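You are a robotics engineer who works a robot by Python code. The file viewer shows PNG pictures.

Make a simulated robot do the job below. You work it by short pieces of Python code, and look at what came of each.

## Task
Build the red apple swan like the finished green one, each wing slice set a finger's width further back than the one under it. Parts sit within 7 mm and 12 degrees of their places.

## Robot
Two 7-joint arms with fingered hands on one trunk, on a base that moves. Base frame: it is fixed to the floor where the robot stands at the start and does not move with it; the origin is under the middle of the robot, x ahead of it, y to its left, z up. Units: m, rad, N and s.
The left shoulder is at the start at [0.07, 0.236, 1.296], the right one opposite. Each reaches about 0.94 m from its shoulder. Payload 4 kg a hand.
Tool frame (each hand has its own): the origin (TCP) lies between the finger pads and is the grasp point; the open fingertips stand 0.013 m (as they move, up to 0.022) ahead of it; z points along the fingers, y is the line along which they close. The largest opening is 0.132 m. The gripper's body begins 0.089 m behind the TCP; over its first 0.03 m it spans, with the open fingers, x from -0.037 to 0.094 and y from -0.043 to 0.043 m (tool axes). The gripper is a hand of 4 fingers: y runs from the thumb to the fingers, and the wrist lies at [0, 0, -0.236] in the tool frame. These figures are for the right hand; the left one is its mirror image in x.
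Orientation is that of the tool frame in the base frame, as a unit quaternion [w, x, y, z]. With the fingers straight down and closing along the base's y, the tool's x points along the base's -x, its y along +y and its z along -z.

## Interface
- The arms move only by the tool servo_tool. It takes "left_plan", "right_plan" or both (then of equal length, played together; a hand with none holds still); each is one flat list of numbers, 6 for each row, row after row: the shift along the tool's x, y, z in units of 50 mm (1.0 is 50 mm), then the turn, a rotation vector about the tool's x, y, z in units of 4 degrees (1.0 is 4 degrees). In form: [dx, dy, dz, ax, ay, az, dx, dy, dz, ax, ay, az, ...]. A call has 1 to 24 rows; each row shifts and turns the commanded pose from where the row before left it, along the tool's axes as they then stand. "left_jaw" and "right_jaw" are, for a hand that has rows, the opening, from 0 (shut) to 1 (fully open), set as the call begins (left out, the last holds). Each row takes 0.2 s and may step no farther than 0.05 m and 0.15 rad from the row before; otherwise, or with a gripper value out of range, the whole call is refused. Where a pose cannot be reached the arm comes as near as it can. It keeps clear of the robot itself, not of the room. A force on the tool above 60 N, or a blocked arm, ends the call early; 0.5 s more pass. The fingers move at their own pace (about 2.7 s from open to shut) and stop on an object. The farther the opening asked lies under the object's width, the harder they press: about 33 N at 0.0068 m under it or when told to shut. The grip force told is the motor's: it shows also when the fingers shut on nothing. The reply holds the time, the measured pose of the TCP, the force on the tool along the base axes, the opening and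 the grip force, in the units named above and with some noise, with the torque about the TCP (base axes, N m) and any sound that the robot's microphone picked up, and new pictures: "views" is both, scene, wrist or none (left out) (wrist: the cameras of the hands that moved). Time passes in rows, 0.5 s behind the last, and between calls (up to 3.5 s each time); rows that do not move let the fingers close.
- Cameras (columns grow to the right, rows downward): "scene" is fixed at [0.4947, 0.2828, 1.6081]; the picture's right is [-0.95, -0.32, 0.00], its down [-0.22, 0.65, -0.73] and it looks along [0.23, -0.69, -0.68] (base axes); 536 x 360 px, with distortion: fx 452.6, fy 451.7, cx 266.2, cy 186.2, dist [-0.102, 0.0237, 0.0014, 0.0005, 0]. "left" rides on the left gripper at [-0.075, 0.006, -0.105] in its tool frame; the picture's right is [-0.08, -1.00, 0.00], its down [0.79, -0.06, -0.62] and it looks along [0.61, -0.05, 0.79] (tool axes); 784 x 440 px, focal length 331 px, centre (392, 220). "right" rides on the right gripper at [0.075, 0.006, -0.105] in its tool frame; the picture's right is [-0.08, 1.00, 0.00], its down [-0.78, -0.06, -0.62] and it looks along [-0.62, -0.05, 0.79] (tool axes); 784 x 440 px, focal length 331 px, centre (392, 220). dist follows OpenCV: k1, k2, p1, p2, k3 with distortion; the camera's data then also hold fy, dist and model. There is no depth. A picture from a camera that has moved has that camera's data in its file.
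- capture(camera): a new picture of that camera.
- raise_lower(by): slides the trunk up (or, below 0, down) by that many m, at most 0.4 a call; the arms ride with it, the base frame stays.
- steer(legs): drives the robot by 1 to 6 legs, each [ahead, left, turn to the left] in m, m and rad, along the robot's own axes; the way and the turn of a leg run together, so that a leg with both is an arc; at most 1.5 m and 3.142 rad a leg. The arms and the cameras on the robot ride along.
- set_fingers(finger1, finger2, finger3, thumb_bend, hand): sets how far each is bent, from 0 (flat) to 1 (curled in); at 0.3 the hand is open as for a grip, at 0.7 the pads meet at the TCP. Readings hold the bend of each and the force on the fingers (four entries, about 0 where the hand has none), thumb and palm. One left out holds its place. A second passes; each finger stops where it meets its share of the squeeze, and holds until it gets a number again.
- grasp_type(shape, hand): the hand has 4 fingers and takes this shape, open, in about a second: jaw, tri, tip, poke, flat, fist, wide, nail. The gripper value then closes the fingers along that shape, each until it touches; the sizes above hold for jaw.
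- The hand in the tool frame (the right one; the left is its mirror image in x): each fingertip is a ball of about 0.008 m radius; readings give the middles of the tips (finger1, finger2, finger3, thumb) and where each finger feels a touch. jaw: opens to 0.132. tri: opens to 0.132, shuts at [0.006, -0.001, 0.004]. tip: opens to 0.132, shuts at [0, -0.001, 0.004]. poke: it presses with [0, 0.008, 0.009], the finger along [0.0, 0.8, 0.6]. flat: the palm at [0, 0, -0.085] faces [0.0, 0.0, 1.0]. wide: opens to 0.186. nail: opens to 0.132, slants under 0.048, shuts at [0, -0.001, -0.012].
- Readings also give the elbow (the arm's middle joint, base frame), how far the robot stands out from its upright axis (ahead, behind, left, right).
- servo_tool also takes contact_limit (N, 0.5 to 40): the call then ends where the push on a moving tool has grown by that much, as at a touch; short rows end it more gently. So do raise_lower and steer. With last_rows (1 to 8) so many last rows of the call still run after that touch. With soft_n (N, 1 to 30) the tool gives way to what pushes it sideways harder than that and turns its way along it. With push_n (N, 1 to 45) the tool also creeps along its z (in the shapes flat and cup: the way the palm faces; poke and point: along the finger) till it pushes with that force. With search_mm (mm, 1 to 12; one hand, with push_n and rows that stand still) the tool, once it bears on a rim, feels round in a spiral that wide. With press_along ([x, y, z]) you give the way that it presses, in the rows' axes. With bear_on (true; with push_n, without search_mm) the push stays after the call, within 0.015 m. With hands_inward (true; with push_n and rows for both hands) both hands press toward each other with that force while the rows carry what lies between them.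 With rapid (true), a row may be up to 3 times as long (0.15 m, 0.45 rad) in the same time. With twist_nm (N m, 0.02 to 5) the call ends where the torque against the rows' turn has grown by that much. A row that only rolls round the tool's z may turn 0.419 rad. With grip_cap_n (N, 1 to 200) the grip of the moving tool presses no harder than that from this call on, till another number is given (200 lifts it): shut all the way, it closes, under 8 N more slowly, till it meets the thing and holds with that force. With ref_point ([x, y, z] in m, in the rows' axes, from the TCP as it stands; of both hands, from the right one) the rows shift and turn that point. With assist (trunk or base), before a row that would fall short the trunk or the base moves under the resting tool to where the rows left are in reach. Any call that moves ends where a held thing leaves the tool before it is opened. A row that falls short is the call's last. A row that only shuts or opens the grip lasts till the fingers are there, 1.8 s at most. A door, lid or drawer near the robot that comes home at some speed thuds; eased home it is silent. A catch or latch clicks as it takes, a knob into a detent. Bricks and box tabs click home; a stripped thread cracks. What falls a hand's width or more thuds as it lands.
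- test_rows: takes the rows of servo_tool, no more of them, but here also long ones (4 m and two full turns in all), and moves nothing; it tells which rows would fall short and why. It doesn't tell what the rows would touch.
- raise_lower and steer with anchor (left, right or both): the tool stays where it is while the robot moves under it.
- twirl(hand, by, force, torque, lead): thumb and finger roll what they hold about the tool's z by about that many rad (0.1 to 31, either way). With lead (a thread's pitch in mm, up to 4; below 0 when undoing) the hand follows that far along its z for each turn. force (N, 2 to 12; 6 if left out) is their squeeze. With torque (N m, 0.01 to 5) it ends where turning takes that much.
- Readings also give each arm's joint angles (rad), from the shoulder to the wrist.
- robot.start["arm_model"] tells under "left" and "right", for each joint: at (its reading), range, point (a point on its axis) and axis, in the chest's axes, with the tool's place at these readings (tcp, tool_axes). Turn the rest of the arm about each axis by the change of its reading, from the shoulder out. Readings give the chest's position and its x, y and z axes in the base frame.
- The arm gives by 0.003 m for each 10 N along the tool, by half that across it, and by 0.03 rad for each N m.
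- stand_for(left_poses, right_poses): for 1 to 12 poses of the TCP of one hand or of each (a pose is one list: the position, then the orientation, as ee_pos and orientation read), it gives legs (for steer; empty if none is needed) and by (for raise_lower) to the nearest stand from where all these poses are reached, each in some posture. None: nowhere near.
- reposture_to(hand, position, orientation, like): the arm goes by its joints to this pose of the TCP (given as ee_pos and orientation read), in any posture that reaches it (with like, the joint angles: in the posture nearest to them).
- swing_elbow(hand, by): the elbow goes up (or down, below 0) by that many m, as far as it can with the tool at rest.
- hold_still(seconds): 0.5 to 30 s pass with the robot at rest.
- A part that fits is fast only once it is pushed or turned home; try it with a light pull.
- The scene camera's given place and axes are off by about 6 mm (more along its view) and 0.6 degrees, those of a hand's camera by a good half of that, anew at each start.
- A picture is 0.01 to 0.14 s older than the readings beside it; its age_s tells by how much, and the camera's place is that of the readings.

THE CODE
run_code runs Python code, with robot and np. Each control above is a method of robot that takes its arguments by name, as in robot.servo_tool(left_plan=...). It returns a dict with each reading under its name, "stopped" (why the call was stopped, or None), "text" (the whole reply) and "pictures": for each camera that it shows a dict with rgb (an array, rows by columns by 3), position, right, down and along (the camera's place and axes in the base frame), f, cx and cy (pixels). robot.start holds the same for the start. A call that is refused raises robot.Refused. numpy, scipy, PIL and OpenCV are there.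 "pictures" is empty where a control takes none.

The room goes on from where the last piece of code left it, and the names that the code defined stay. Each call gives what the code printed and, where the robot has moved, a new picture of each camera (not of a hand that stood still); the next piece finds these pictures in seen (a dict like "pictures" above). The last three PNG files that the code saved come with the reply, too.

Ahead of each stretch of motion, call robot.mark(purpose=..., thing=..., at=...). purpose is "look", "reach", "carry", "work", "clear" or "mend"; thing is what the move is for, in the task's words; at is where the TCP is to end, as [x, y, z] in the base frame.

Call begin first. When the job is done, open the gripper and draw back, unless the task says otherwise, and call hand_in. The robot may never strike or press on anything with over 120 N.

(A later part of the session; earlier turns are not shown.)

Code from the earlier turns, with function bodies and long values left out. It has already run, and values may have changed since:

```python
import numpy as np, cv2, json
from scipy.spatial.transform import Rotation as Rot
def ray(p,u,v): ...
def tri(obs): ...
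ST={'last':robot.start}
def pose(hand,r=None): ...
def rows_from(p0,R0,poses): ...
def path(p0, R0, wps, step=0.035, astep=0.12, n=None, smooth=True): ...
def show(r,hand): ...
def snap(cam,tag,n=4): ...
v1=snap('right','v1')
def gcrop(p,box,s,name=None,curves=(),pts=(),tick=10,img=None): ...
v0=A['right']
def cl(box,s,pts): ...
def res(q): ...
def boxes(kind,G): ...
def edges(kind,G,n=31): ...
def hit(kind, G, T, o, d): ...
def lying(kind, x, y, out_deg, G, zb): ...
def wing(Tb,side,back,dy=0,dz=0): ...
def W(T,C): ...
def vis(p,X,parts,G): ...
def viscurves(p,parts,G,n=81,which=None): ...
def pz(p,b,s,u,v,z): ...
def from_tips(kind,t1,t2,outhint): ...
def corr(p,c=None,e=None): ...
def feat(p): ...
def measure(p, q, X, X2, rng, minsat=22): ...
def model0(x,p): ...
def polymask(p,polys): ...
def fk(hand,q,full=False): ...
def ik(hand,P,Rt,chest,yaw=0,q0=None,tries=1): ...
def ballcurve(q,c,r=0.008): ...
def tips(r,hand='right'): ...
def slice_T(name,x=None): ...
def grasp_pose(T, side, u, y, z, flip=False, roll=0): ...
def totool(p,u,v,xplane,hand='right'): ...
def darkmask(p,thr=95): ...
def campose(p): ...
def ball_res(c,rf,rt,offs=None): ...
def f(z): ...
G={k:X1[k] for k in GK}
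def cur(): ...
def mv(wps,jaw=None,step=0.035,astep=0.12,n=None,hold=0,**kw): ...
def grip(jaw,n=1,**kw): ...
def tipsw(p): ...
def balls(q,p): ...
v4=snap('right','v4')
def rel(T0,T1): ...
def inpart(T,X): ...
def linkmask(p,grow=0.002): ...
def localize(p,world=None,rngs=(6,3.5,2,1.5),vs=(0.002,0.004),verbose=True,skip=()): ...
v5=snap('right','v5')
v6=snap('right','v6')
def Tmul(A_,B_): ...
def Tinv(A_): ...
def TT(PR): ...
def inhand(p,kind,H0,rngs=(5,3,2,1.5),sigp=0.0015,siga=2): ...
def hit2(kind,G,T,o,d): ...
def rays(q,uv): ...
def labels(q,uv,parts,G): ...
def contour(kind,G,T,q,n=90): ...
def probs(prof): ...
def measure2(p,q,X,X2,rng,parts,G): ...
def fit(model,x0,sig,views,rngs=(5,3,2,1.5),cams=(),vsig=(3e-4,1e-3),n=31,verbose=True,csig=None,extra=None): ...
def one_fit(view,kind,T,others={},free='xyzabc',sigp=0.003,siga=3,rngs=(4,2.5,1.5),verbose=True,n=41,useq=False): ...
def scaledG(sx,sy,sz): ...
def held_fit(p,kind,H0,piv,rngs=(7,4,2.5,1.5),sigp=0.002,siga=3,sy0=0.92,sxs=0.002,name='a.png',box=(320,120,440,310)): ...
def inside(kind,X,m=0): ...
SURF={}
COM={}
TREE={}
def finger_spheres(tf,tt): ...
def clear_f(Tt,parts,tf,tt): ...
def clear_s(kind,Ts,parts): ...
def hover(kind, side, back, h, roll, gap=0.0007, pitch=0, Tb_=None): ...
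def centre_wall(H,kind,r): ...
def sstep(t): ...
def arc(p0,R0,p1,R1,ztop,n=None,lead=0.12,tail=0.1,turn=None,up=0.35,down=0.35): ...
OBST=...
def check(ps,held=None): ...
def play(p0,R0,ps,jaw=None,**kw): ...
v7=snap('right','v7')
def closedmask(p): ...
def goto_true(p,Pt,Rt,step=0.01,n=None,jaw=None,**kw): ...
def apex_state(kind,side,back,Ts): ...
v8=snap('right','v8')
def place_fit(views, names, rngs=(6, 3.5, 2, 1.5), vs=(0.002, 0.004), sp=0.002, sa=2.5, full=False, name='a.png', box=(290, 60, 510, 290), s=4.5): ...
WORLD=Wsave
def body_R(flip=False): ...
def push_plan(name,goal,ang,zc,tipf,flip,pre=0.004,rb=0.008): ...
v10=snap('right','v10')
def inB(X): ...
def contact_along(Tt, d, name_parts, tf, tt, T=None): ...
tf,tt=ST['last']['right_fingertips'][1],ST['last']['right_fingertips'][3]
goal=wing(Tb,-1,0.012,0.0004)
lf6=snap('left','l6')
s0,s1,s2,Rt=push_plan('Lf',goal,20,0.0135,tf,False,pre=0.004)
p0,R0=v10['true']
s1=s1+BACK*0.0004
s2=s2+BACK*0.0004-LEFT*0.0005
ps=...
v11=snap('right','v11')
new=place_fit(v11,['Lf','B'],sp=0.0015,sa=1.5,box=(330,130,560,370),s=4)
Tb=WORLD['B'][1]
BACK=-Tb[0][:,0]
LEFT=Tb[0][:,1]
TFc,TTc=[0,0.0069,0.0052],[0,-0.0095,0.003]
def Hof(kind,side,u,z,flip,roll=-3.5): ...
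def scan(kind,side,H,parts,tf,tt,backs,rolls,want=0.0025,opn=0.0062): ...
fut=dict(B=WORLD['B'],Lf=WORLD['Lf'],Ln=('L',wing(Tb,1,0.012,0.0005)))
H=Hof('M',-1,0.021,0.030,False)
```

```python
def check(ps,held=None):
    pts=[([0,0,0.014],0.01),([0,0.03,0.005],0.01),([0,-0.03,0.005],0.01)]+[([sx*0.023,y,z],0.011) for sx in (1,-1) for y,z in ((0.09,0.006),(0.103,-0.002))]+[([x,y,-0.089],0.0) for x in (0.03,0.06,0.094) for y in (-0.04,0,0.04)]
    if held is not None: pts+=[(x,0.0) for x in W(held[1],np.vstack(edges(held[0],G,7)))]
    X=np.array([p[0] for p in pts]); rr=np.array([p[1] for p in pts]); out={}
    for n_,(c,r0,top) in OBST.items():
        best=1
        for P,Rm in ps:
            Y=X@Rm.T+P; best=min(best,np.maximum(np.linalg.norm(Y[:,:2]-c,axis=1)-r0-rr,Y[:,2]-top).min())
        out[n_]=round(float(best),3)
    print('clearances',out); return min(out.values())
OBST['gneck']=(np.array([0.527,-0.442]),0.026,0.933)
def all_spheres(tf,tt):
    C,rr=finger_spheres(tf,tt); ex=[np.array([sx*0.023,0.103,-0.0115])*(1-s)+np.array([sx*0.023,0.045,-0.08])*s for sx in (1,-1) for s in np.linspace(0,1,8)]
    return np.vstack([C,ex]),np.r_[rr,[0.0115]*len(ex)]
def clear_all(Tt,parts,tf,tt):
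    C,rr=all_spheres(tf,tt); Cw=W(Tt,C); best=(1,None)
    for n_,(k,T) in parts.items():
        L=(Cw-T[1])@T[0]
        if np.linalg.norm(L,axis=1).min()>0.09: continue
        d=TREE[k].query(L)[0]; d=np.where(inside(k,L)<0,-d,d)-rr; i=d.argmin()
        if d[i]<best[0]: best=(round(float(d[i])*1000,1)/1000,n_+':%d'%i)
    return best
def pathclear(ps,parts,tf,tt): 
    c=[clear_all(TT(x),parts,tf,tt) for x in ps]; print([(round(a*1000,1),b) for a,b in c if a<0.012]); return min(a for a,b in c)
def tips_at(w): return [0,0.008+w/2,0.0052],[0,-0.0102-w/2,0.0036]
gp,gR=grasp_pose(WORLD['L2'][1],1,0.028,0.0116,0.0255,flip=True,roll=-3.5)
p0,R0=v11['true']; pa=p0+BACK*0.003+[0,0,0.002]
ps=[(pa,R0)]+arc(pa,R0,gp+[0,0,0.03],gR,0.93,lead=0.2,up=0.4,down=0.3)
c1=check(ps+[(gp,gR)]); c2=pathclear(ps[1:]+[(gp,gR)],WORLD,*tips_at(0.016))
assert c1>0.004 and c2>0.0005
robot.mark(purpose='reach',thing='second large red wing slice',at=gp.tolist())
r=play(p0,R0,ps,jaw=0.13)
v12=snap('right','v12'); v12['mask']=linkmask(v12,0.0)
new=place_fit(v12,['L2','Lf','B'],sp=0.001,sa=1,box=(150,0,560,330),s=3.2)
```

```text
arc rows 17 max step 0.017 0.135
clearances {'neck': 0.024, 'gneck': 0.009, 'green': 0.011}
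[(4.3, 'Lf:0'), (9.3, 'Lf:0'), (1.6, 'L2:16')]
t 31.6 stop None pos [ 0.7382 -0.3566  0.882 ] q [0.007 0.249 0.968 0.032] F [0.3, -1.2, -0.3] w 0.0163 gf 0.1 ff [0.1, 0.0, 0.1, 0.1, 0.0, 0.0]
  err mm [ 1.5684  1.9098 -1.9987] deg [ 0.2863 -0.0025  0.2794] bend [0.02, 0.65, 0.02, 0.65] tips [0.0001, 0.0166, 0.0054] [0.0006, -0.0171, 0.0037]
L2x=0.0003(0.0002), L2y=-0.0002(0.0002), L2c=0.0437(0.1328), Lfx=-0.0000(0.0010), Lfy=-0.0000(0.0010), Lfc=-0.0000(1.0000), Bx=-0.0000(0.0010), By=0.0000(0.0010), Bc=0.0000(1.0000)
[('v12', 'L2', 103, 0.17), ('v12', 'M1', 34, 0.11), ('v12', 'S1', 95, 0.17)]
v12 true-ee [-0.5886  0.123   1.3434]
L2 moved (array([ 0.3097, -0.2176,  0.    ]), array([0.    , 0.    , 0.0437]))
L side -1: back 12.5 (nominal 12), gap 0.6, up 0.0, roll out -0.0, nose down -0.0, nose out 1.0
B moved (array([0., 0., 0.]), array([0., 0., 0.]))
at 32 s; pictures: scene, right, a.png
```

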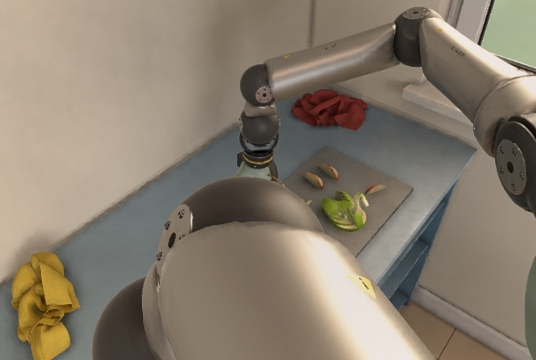

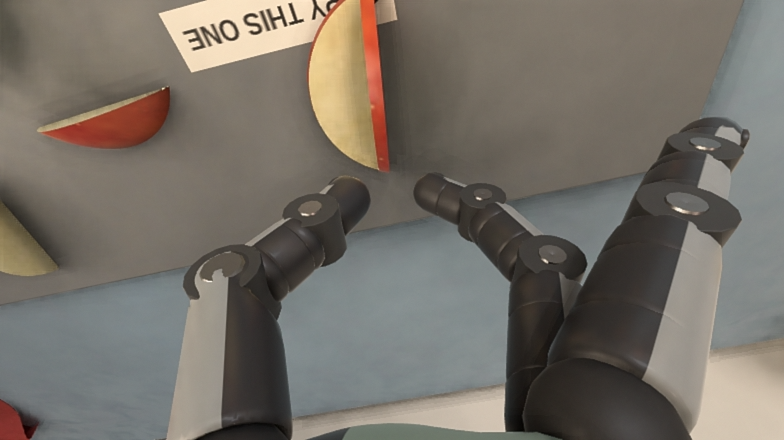

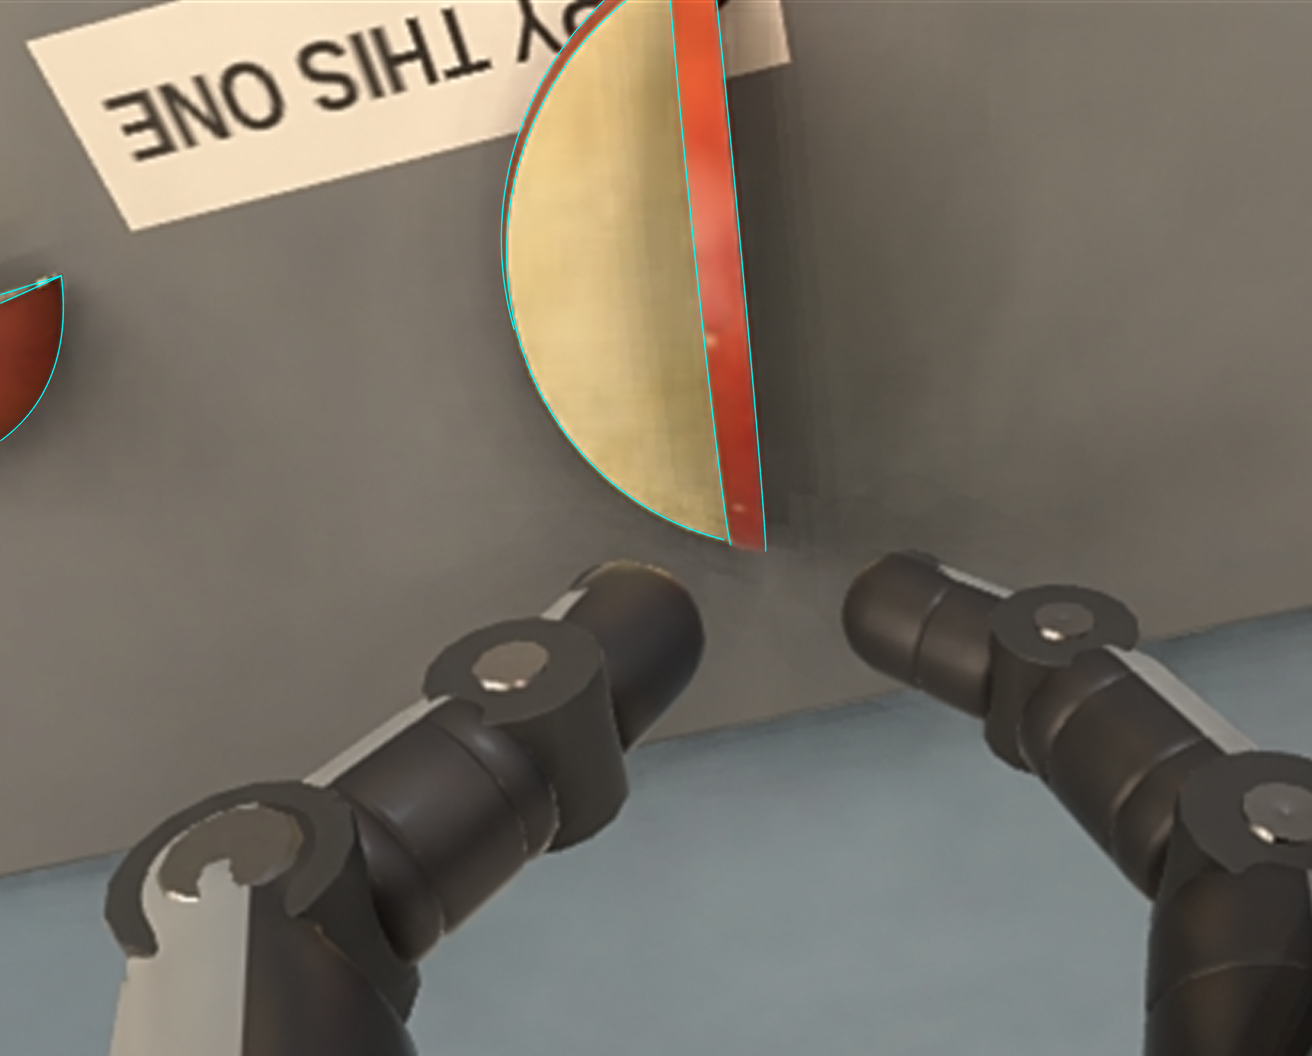

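```python
WORLD['L2']=new['L2']
gp,gR=grasp_pose(WORLD['L2'][1],1,0.028,0.0116,0.0258,flip=True,roll=-3.5)
robot.mark(purpose='reach',thing='second large red wing slice',at=gp.tolist())
r=goto_true(v12,gp,gR,step=0.012)
v13=snap('right','v13'); v13['mask']=linkmask(v13,0.0)
new=place_fit(v13,['L2'],sp=0.001,sa=1,box=(280,40,500,260),s=4)
tp=inpart(new['L2'][1],W(TT(v13['true']),np.array(r['right_fingertips'])))[[1,3]]; print(tp,np.hypot(tp[:,0],tp[:,2]))
```

```text
t 33.3 stop None pos [ 0.7381 -0.3573  0.8552] q [0.006 0.25  0.968 0.026] F [-0.2, 0.7, 1.4] w 0.0167 gf 0.1 ff [0.0, 0.1, 0.1, 0.1, 0.5, 0.1]
  rows 4 step err mm [1.0263 0.9776 2.2447] tips [0.0001, 0.0166, 0.0054] [0.0006, -0.0171, 0.0037]
L2x=0.0001(0.0002), L2y=-0.0001(0.0002), L2c=0.0350(0.1137)
[('v13', 'L2', 99, 0.15), ('v13', 'M1', 15, 0.08), ('v13', 'S1', 82, 0.16)]
v13 true-ee [-1.8713 -1.1743 -0.1481]
L2 moved (array([ 0.0972, -0.1352,  0.    ]), array([0.   , 0.   , 0.035]))
[[-27.8967  -4.7393  26.5815]
 [-27.4338  29.0038  26.4319]] [38.5331 38.0954]
at 33 s; pictures: scene, right, a.png
```

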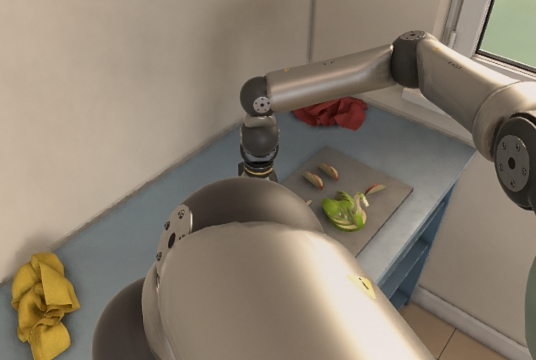

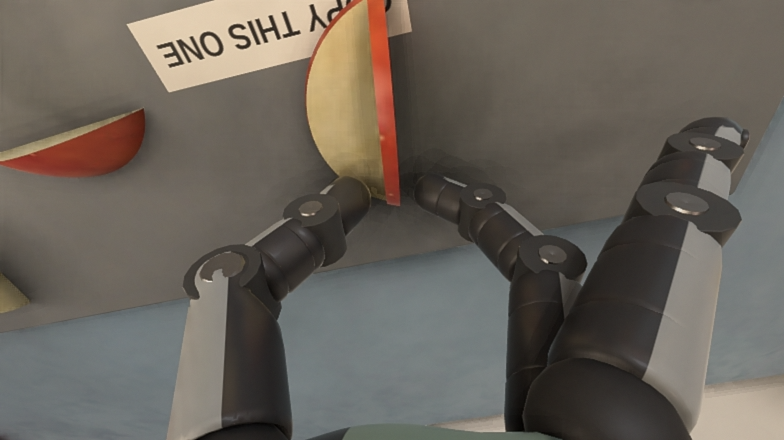

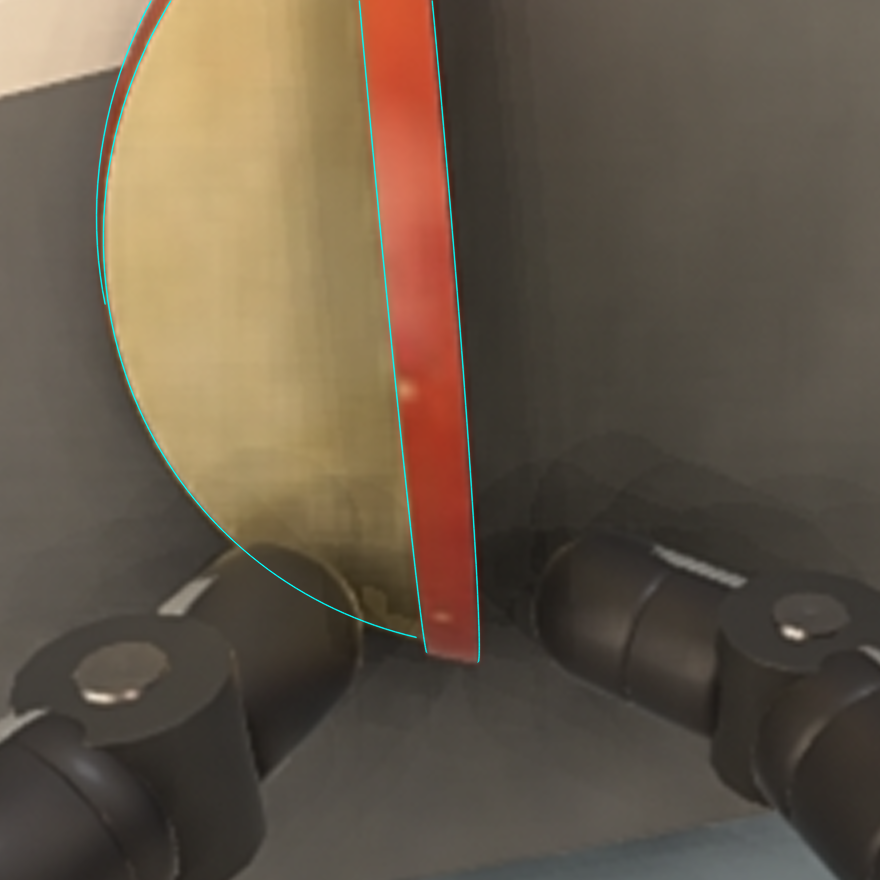

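```python
print(r['text'])
for p in (v4,v5,v6,v7,v8,v11):
    print(p['tag'],{k:v for k,v in p['r'].items() if 'touch' in k or 'feel' in k})
```

```text
time_s: 33.3
left_ee_pos: [0.5825, 0.1941, 1.1497]
left_orientation: [-0.002, -0.224, 0.975, 0.0]
left_contact_force: [-0.6, -0.4, 0.4]
left_ft_torque: [0.03, 0.03, 0.01]
left_grip_width: 0.132
left_grasp_force: 0.1
left_shape: jaw
left_bend: [0.3, 0.3, 0.3, 0.3]
left_finger forces: [0.0, 0.1, 0.0, 0.1, 0.0, 0.1]
left_fingertips: [[-0.0226, 0.0737, 0.0057], [-0.0002, 0.0742, 0.0052], [0.0225, 0.074, 0.0044], [0.0002, -0.0761, 0.0034]]
left_joint angles: [2.203, 0.124, -1.869, 1.662, -1.3, 0.604, -1.616]
left_elbow: [0.3481, 0.3792, 1.4992]
right_ee_pos: [0.7381, -0.3573, 0.8552]
right_orientation: [0.006, 0.25, 0.968, 0.026]
right_contact_force: [-0.2, 0.7, 1.4]
right_ft_torque: [-0.05, 0.02, -0.01]
right_grip_width: 0.0167
right_grasp_force: 0.1
right_shape: tip
right_bend: [0.02, 0.65, 0.02, 0.65]
right_finger forces: [0.0, 0.1, 0.1, 0.1, 0.5, 0.1]
right_fingertips: [[0.0232, 0.0993, -0.0101], [0.0001, 0.0166, 0.0054], [-0.0227, 0.0996, -0.0096], [0.0006, -0.0171, 0.0037]]
right_touch: [-, -, -, [0.0045, -0.0197, 0.0148]]
right_joint angles: [-0.066, 1.428, -0.173, 1.58, -1.288, -0.115, 0.948]
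right_elbow: [0.4738, -0.4785, 1.2431]
right joints allow a turn about the tool's z of: [2.094, -4.014]
trunk travel left (down, up): [-0.777, 0.163]
robot x, y, heading: [0.1372, 0.002, 0.448]
stands out: [0.586, 0.288, 0.309, 0.652]
chest position: [0.1405, 0.0015, 1.2973]
chest axes: [[0.901, 0.4337, -0.0029], [-0.4337, 0.901, 0.0021], [0.0035, -0.0007, 1.0]]
v4 {}
v5 {'right_touch': [None, [0.0001, 0.0011, 0.0053], None, [-0.0004, -0.0048, 0.0058]]}
v6 {'right_touch': [None, [0.0002, -0.001, 0.0052], None, [0.0009, -0.0048, 0.0053]]}
v7 {'right_touch': [None, [-0.0002, 0.001, 0.0048], None, [0.0004, -0.0042, 0.0055]]}
v8 {'right_touch': [None, [-0.0004, 0.0026, 0.0065], None, [0.0011, -0.0044, 0.0044]]}
v11 {}
at 33 s; pictures: none, as the robot has not moved
```

```python
WORLD['L2']=new['L2']; T=WORLD['L2'][1]
P,Rm=v13['true']; d=T[0]@np.array([0.0008,0.0003,0.0008])
r=robot.servo_tool(right_plan=rows_from(P,Rm,[(P+d,Rm)]*5),right_jaw=0.0,grip_cap_n=2.5); ST['last']=r; show(r,'right'); print(r['right_fingertips'],r.get('right_touch'))
v14=snap('right','v14'); v14['mask']=closedmask(v14)
H0=Tmul(Tinv((Rm,P+d)),T)
H14,a=held_fit(v14,'L',H0,[-0.027,0.0178,0.027],sy0=0.9,rngs=(6,4,2.5,1.5),sigp=0.001,siga=1.5,box=(290,0,450,230))
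```

```text
t 34.7 stop None pos [ 0.7356 -0.3577  0.8558] q [0.005 0.25  0.968 0.027] F [0.1, -0.9, 0.3] w 0.0028 gf 2.9 ff [0.1, 1.8, 0.0, 0.0, 1.9, 0.1]
[[0.0228, 0.0971, -0.007], [-0.0006, 0.008, 0.0048], [-0.0229, 0.0963, -0.0071], [0.0003, -0.012, 0.0031]] [None, [0.0006, 0.0013, 0.0054], None, [-0.0005, -0.0026, 0.003]]
x=0.0001(0.0002), y=0.0013(0.0002), z=0.0012(0.0006), a=0.7744(0.4036), b=0.6307(1.0372), c=-0.7663(0.2157), sx=1.0005(0.0020), sy=0.9372(0.0095)
[('v14', 'it', 86, 0.1)]
tips [[-27.7, 2.9, 26.5], [-27.1, 22.9, 26.8]] rot in tool [ 0.7741 -0.671   0.7316]
at 35 s; pictures: scene, right, a.png
```

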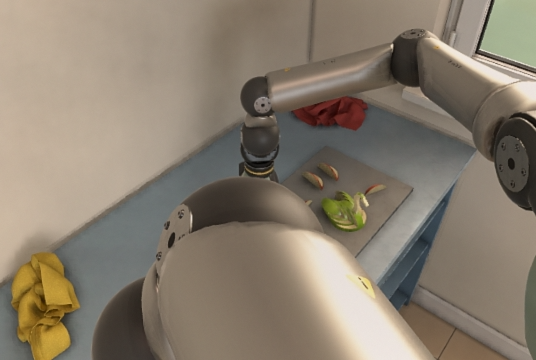

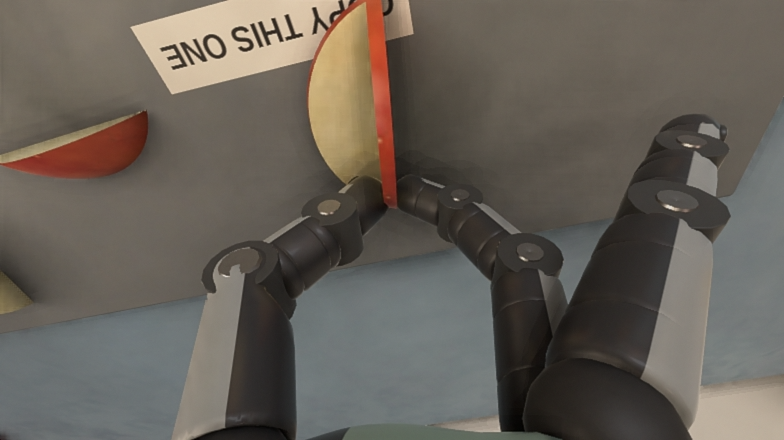

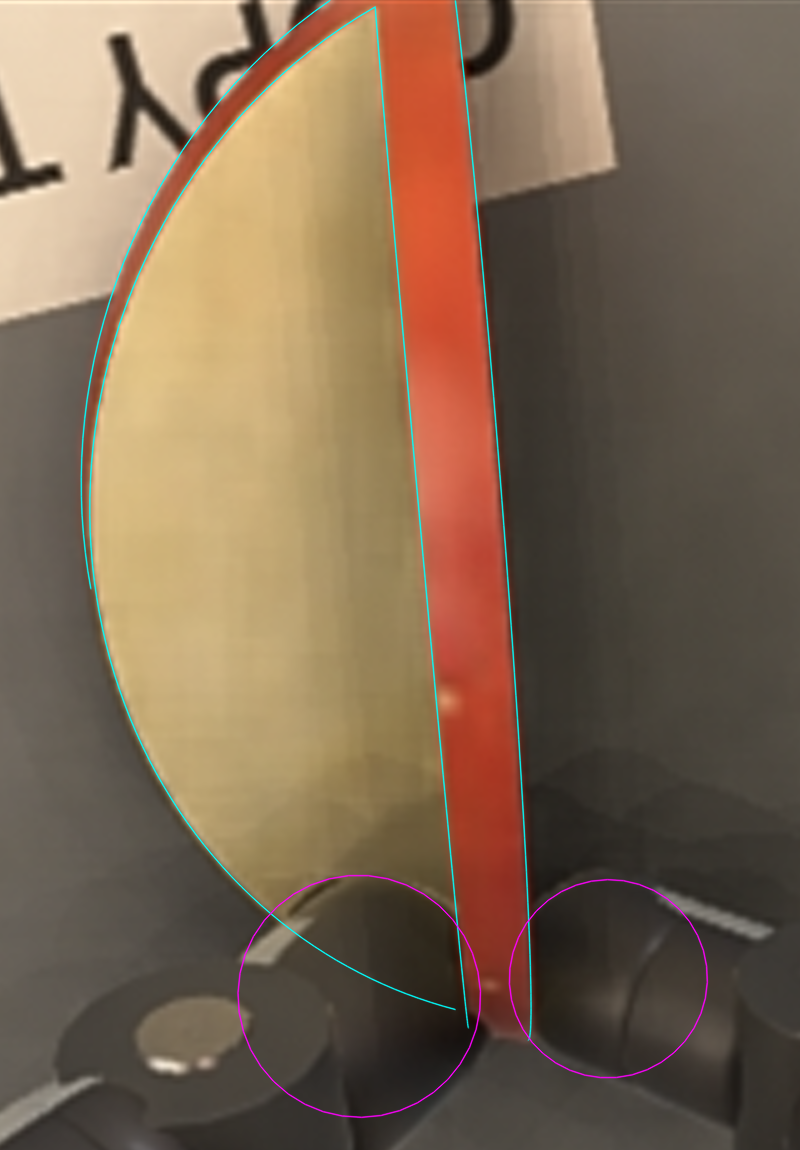

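```python
robot.mark(purpose='carry',thing='second large red wing slice',at=W(Tb,np.array([-0.05,0.012,0.036])).tolist())
P,Rm=pose('right'); r=play(P,Rm,path(P,Rm,[(P+[0,0,0.025],Rm)],0.014)); print(r.get('right_touch'))
v15=snap('right','v15'); v15['mask']=closedmask(v15)
H15,a=held_fit(v15,'L',H14,[-0.027,0.0178,0.027],sy0=0.9,rngs=(8,4,2.5,1.5),sigp=0.001,siga=2.5,box=(290,0,450,230))
```

```text
t 35.8 stop None pos [ 0.7365 -0.357   0.8801] q [0.006 0.25  0.968 0.025] F [0.7, -0.6, 0.3] w 0.0023 gf 2.9 ff [0.0, 1.3, 0.0, 0.0, 1.6, 0.1]
  err mm [ 0.9  0.7 -0.7] deg [-0.2504 -0.0536 -0.0042] bend [0.11, 0.7, 0.11, 0.69] tips [-0.0006, 0.008, 0.0048] [0.0003, -0.012, 0.0031]
[None, [-0.0005, 0.0015, 0.0046], None, [-0.0012, -0.0041, 0.0039]]
x=-0.0004(0.0003), y=0.0002(0.0002), z=-0.0002(0.0007), a=-0.6980(0.4275), b=4.0532(1.2033), c=0.0515(0.2324), sx=0.9998(0.0020), sy=0.8989(0.0097)
[('v15', 'it', 82, 0.14)]
tips [[-27.3, 2.7, 26.4], [-26.7, 22.8, 27.1]] rot in tool [-0.6381 -4.0493 -0.3371]
at 36 s; pictures: scene, right, a.png
```

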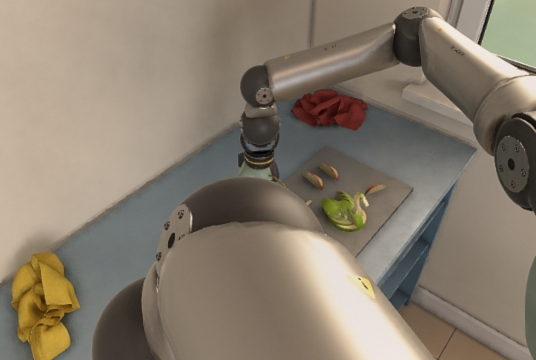

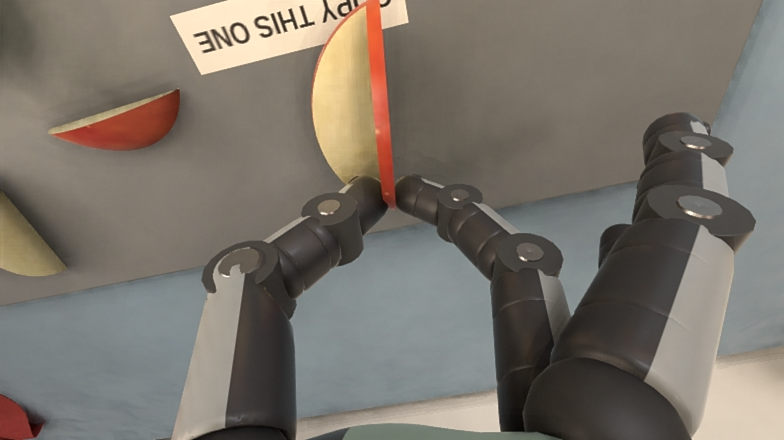

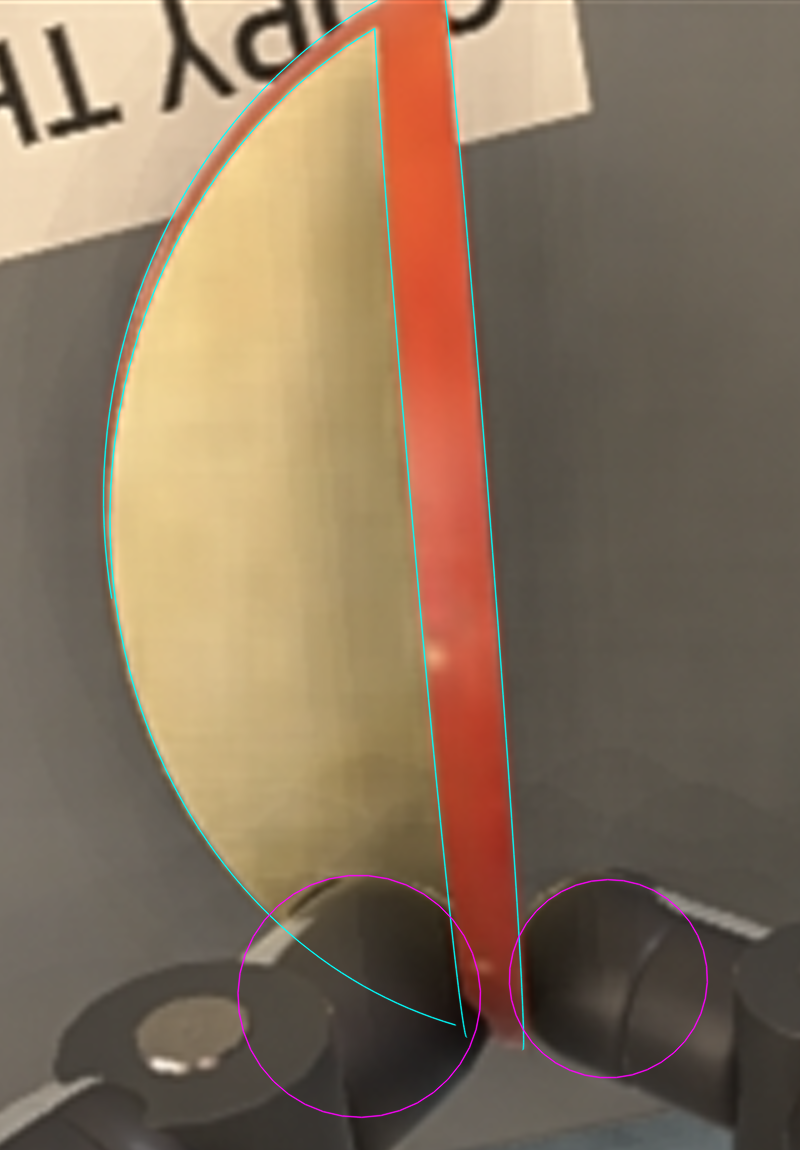

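```python
del WORLD['L2']
HL=centre_wall(H15,'L',v15['r'])
Ts=hover('L',1,0.022,0.004+0.018,6,gap=0.003); Tt=Tmul(Ts,Tinv(HL))
p0,R0=pose('right'); ps=arc(p0,R0,Tt[1],Tt[0],0.925,up=0.3,down=0.25,lead=0.1,tail=0.12); c1=check(ps,('L',HL))
c2=pathclear(ps,WORLD,TFc,TTc); c3=[round(clear_s('L',Tmul(TT(x),HL),WORLD)*1000,1) for x in ps]; print(c3)
print(robot.test_rows(right_plan=rows_from(p0,R0,ps))['text'])
assert c1>0.004 and c2>0.004 and min(c3)>2
robot.mark(purpose='carry',thing='second large red wing slice',at=(Tt[1]-[0,0,0.018]).tolist())
r=play(p0,R0,ps,jaw=0.0,grip_cap_n=4.5); print(r.get('right_touch'))
v16=snap('right','v16'); v16['mask']=closedmask(v16)
H16,a=held_fit(v16,'L',H15,[-0.027,0.0178,0.027],sy0=0.85,rngs=(8,4,2.5,1.5),sigp=0.001,siga=2.5,box=(290,0,450,230))
```

```text
arc rows 13 max step 0.024 0.14
clearances {'neck': 0.048, 'gneck': 0.044, 'green': 0.019}
[]
[np.float64(51.8), np.float64(57.2), np.float64(58.1), np.float64(51.7), np.float64(35.9), np.float64(26.4), np.float64(21.6), np.float64(22.4), np.float64(24.8), np.float64(26.0), np.float64(15.4), np.float64(3.1), np.float64(3.0)]
every row is in reach
right fingertips at the last pose, as now bent (base frame): [[0.646, -0.374, 0.907], [0.562, -0.365, 0.882], [0.63, -0.417, 0.903], [0.544, -0.359, 0.881]]
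t 39.4 stop None pos [ 0.5535 -0.3617  0.8868] q [0.042 0.816 0.57  0.08 ] F [0.6, -0.3, 0.2] w 0.0014 gf 4.5 ff [0.0, 3.2, 0.1, 0.1, 3.6, 0.1]
  err mm [-1.0985  0.4936  1.2475] deg [0.1084 0.0303 0.0354] bend [0.19, 0.71, 0.19, 0.69] tips [0.0001, 0.007, 0.0047] [-0.0002, -0.0089, 0.0032]
[None, [0.0002, 0.0, 0.0034], None, [-0.0018, -0.0044, 0.0041]]
x=-0.0004(0.0005), y=-0.0001(0.0001), z=0.0000(0.0007), a=0.4051(0.3808), b=0.4282(2.0495), c=0.5359(0.1764), sx=0.9999(0.0020), sy=0.8499(0.0121)
[('v16', 'it', 55, 0.09)]
tips [[-26.3, 3.8, 26.6], [-26.7, 19.8, 27.1]] rot in tool [ 0.4538 -0.3935 -0.5233]
at 39 s; pictures: scene, right, a.png
```

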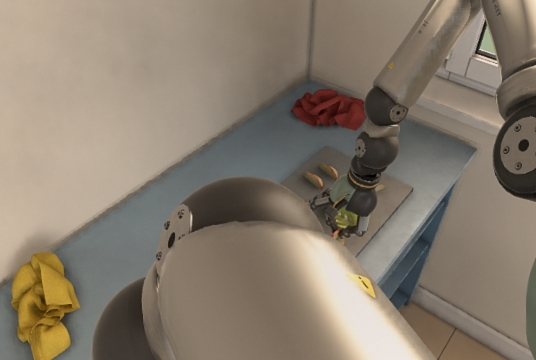

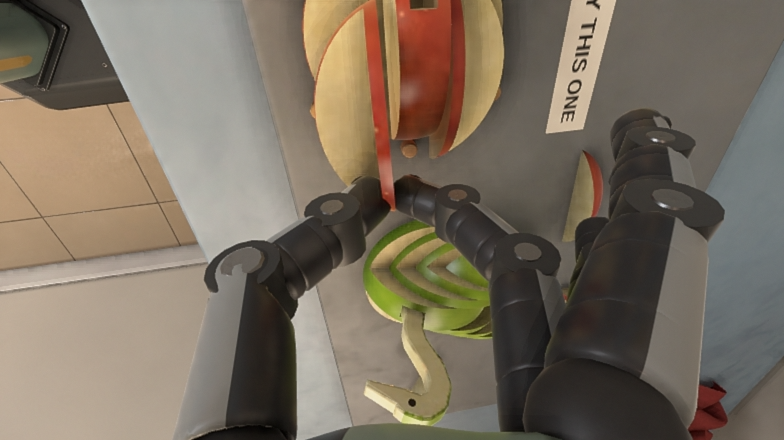

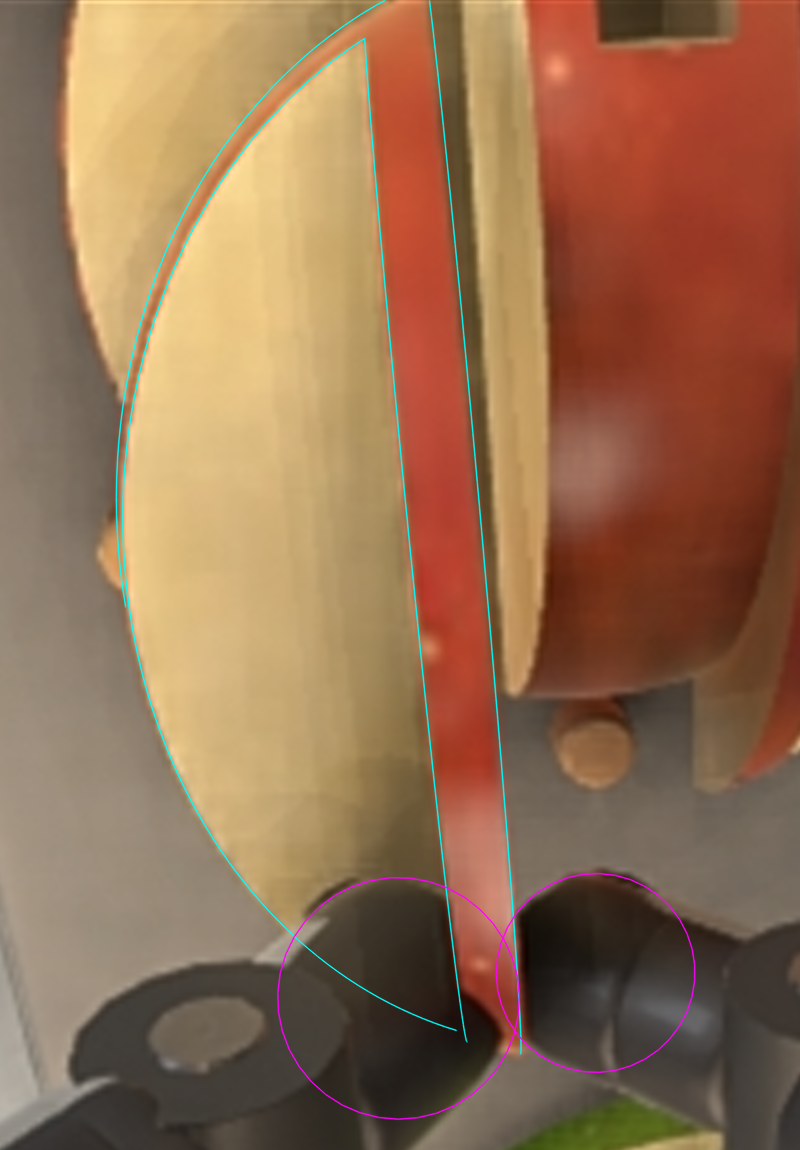

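```python
def onsphere(q,T,u,v,Gx=None):
    o,d=ray(q,u,v); o=(o-T[1])@T[0]; d=d@T[0]; R_=0.0432; b=o@d; t=-b-np.sqrt(b*b-o@o+R_*R_); X=o+t*d
    return np.degrees(np.arctan2(X[0],X[2])),X[1]*1000
print('board',onsphere(v13['q'],T,280+407/4,40+389/4),onsphere(v13['q'],T,280+443/4,40+617/4))
for p,H,pts in ((v14,H14,[(447,700),(489,986)]),(v15,H15,[(435,655),(482,967)]),(v16,H16,[(428,648),(479,964)])):
    Tt=Tmul(TT(campose(p)),H); print(p['tag'],[onsphere(corr(p),Tt,290+u/5,v/5) for u,v in pts])
HL=centre_wall(H16,'L',v16['r'])
v16['extra']={'_held':('L',Tmul(TT(campose(v16)),H16))}
v16['mask']|=polymask(v16,[[(565,220),(610,205),(600,300),(560,300)]])
new=place_fit(v16,['B','Lf'],sp=0.0007,sa=0.7,box=(290,0,620,350),s=3.2)
apex_state('L',1,0.012,Tmul(TT(v16['true']),HL))
```

```text
board (np.float64(5.515949015752444), np.float64(13.399210032132562)) (np.float64(-30.351387342261038), np.float64(12.205369115285519))
v14 [(np.float64(5.188983191521197), np.float64(13.801045451710117)), (np.float64(-31.462655395036137), np.float64(12.57275824195736))]
v15 [(np.float64(7.1730184978569955), np.float64(13.948428170787205)), (np.float64(-28.84364396405002), np.float64(12.683228223236556))]
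v16 [(np.float64(8.109633544703438), np.float64(14.29073579658779)), (np.float64(-27.819477626370983), np.float64(13.023282305633938))]
Bx=0.0005(0.0003), By=0.0004(0.0002), Bc=0.0562(0.2500), Lfx=-0.0004(0.0002), Lfy=-0.0002(0.0002), Lfc=0.2955(0.1936)
[('v16', 'B', 41, 0.18), ('v16', 'G', 65, 0.17), ('v16', 'gL1', 12, 0.25), ('v16', 'gM1', 7, 0.29), ('v16', 'gS1', 4, 0.82), ('v16', 'gL-1', 55, 0.18), ('v16', 'gM-1', 47, 0.26), ('v16', 'gS-1', 11, 0.06), ('v16', 'S1', 65, 0.13), ('v16', 'S2', 17, 0.28), ('v16', 'Lf', 69, 0.15)]
v16 true-ee [-0.5577 -2.5883 -1.1646]
B moved (array([0.4617, 0.4089, 0.    ]), array([0.    , 0.    , 0.0562]))
L side -1: back 12.1 (nominal 12), gap 0.3, up 0.0, roll out -0.0, nose down -0.0, nose out 0.7
L side 1: back 24.9 (nominal 12), gap 3.2, up 22.0, roll out 5.5, nose down 0.2, nose out 0.5
at 39 s; pictures: a.png
```

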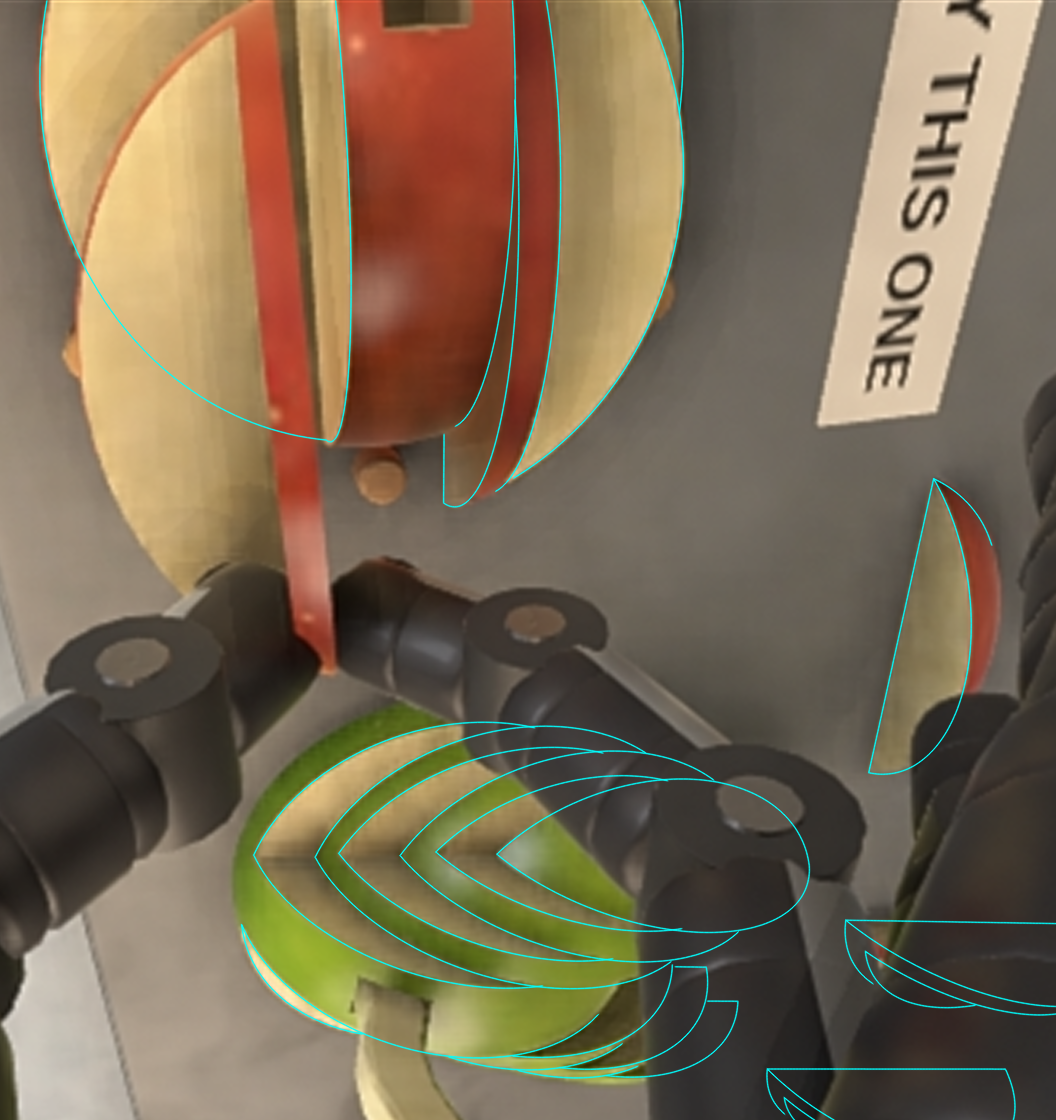

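```python
WORLD.update(new); Tb=WORLD['B'][1]
HL=(HL[0]@Rot.from_euler('y',2.6,degrees=True).as_matrix(),HL[1]); print(inpart(HL,np.array([TFc,TTc])))
scan('L',1,HL,{k:WORLD[k] for k in ['B','Lf']},TFc,TTc,[0.021,0.023],[4,6,8])
```

```text
[[-27.5028   4.5834  24.8887]
 [-27.7299  21.0904  26.0148]]
back 21.0 roll 4 h 6.0 comfall 5.4 lowest 3.7 5.9 Lf:4 2.7 Lf:2
back 21.0 roll 6 h 4.5 comfall 3.5 lowest 1.0 5.7 Lf:4 2.5 Lf:2
back 21.0 roll 8 h 4.5 comfall 3.2 lowest -0.2 6.3 B:0 3.2 Lf:2
back 23.0 roll 4 h 4.0 comfall 3.4 lowest 1.7 5.9 Lf:4 2.7 Lf:2
back 23.0 roll 6 h 3.5 comfall 2.5 lowest 0.0 6.3 Lf:4 3.1 Lf:2
back 23.0 roll 8 h 4.5 comfall 3.2 lowest -0.2 7.6 Lf:4 4.4 Lf:2
at 39 s; pictures: none, as the robot has not moved
```

```python
Ts=hover('L',1,0.022,0.0048,6,gap=0.001); Tt=Tmul(Ts,Tinv(HL))
p0,R0=v16['true']; ps=path(p0,R0,[(Tt[1],Tt[0])],0.008); c=pathclear(ps,WORLD,TFc,TTc); assert c>0.002 and check(ps)>0.003
r=goto_true(v16,Tt[1],Tt[0],step=0.008); print(r.get('right_touch'))
v17=snap('right','v17'); v17['mask']=v16['mask']
H17,a=held_fit(v17,'L',HL,[-0.027,0.0178,0.027],sy0=0.85,rngs=(4,2.5,1.5),sigp=0.0007,siga=1,box=(290,0,450,230),name='b.png')
v17['extra']={'_held':('L',Tmul(TT(campose(v17)),H17))}
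new=place_fit(v17,['B','Lf'],sp=0.0007,sa=0.7,box=(290,0,620,350),s=3.2)
apex_state('L',1,0.012,Tmul(TT(v17['true']),centre_wall(H17,'L',v17['r']))); print(clear_all(TT(v17['true']),WORLD,*tips_at(0.011)))
```

```text
[(11.5, 'Lf:2'), (8.0, 'Lf:3'), (6.3, 'Lf:4')]
clearances {'neck': 0.063, 'gneck': 0.048, 'green': 0.016}
t 40.6 stop None pos [ 0.556  -0.3622  0.8669] q [0.03  0.819 0.564 0.103] F [0.3, -0.5, 0.8] w 0.0014 gf 4.3 ff [0.1, 3.1, 0.0, 0.0, 3.5, 0.1]
  rows 4 step err mm [ 0.4    -1.8099 -1.2916] tips [0.0001, 0.007, 0.0047] [-0.0002, -0.0089, 0.0032]
[None, [0.0004, 0.0002, 0.0038], None, [-0.0008, -0.0032, 0.0035]]
x=-0.0004(0.0003), y=0.0005(0.0002), z=-0.0001(0.0006), a=-0.2041(0.4352), b=0.1828(0.9308), c=0.4999(0.2009), sx=0.9997(0.0020), sy=0.8584(0.0110)
[('v17', 'it', 47, 0.05)]
tips [[-27.2, 4.0, 25.4], [-27.5, 20.0, 25.9]] rot in tool [-0.1337 -0.1496 -0.5336]
Bx=0.0004(0.0002), By=0.0004(0.0002), Bc=0.2916(0.2236), Lfx=-0.0002(0.0002), Lfy=-0.0003(0.0002), Lfc=0.2424(0.1897)
[('v17', 'B', 48, 0.17), ('v17', 'G', 63, 0.16), ('v17', 'gL1', 9, 0.18), ('v17', 'gM1', 6, 0.24), ('v17', 'gL-1', 61, 0.14), ('v17', 'gM-1', 49, 0.24), ('v17', 'gS-1', 13, 0.12), ('v17', 'S1', 20, 0.17), ('v17', 'S2', 19, 0.58), ('v17', 'Lf', 65, 0.14)]
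v17 true-ee [-1.2592 -0.4915 -0.2854]
B moved (array([0.3858, 0.3652, 0.    ]), array([0.    , 0.    , 0.2916]))
L side -1: back 12.4 (nominal 12), gap 0.5, up 0.0, roll out -0.0, nose down -0.0, nose out 0.5
L side 1: back 22.2 (nominal 12), gap 1.6, up 4.3, roll out 6.1, nose down 0.0, nose out 0.4
(0.0028, 'Lf:2')
at 41 s; pictures: scene, right, b.png, a.png
```

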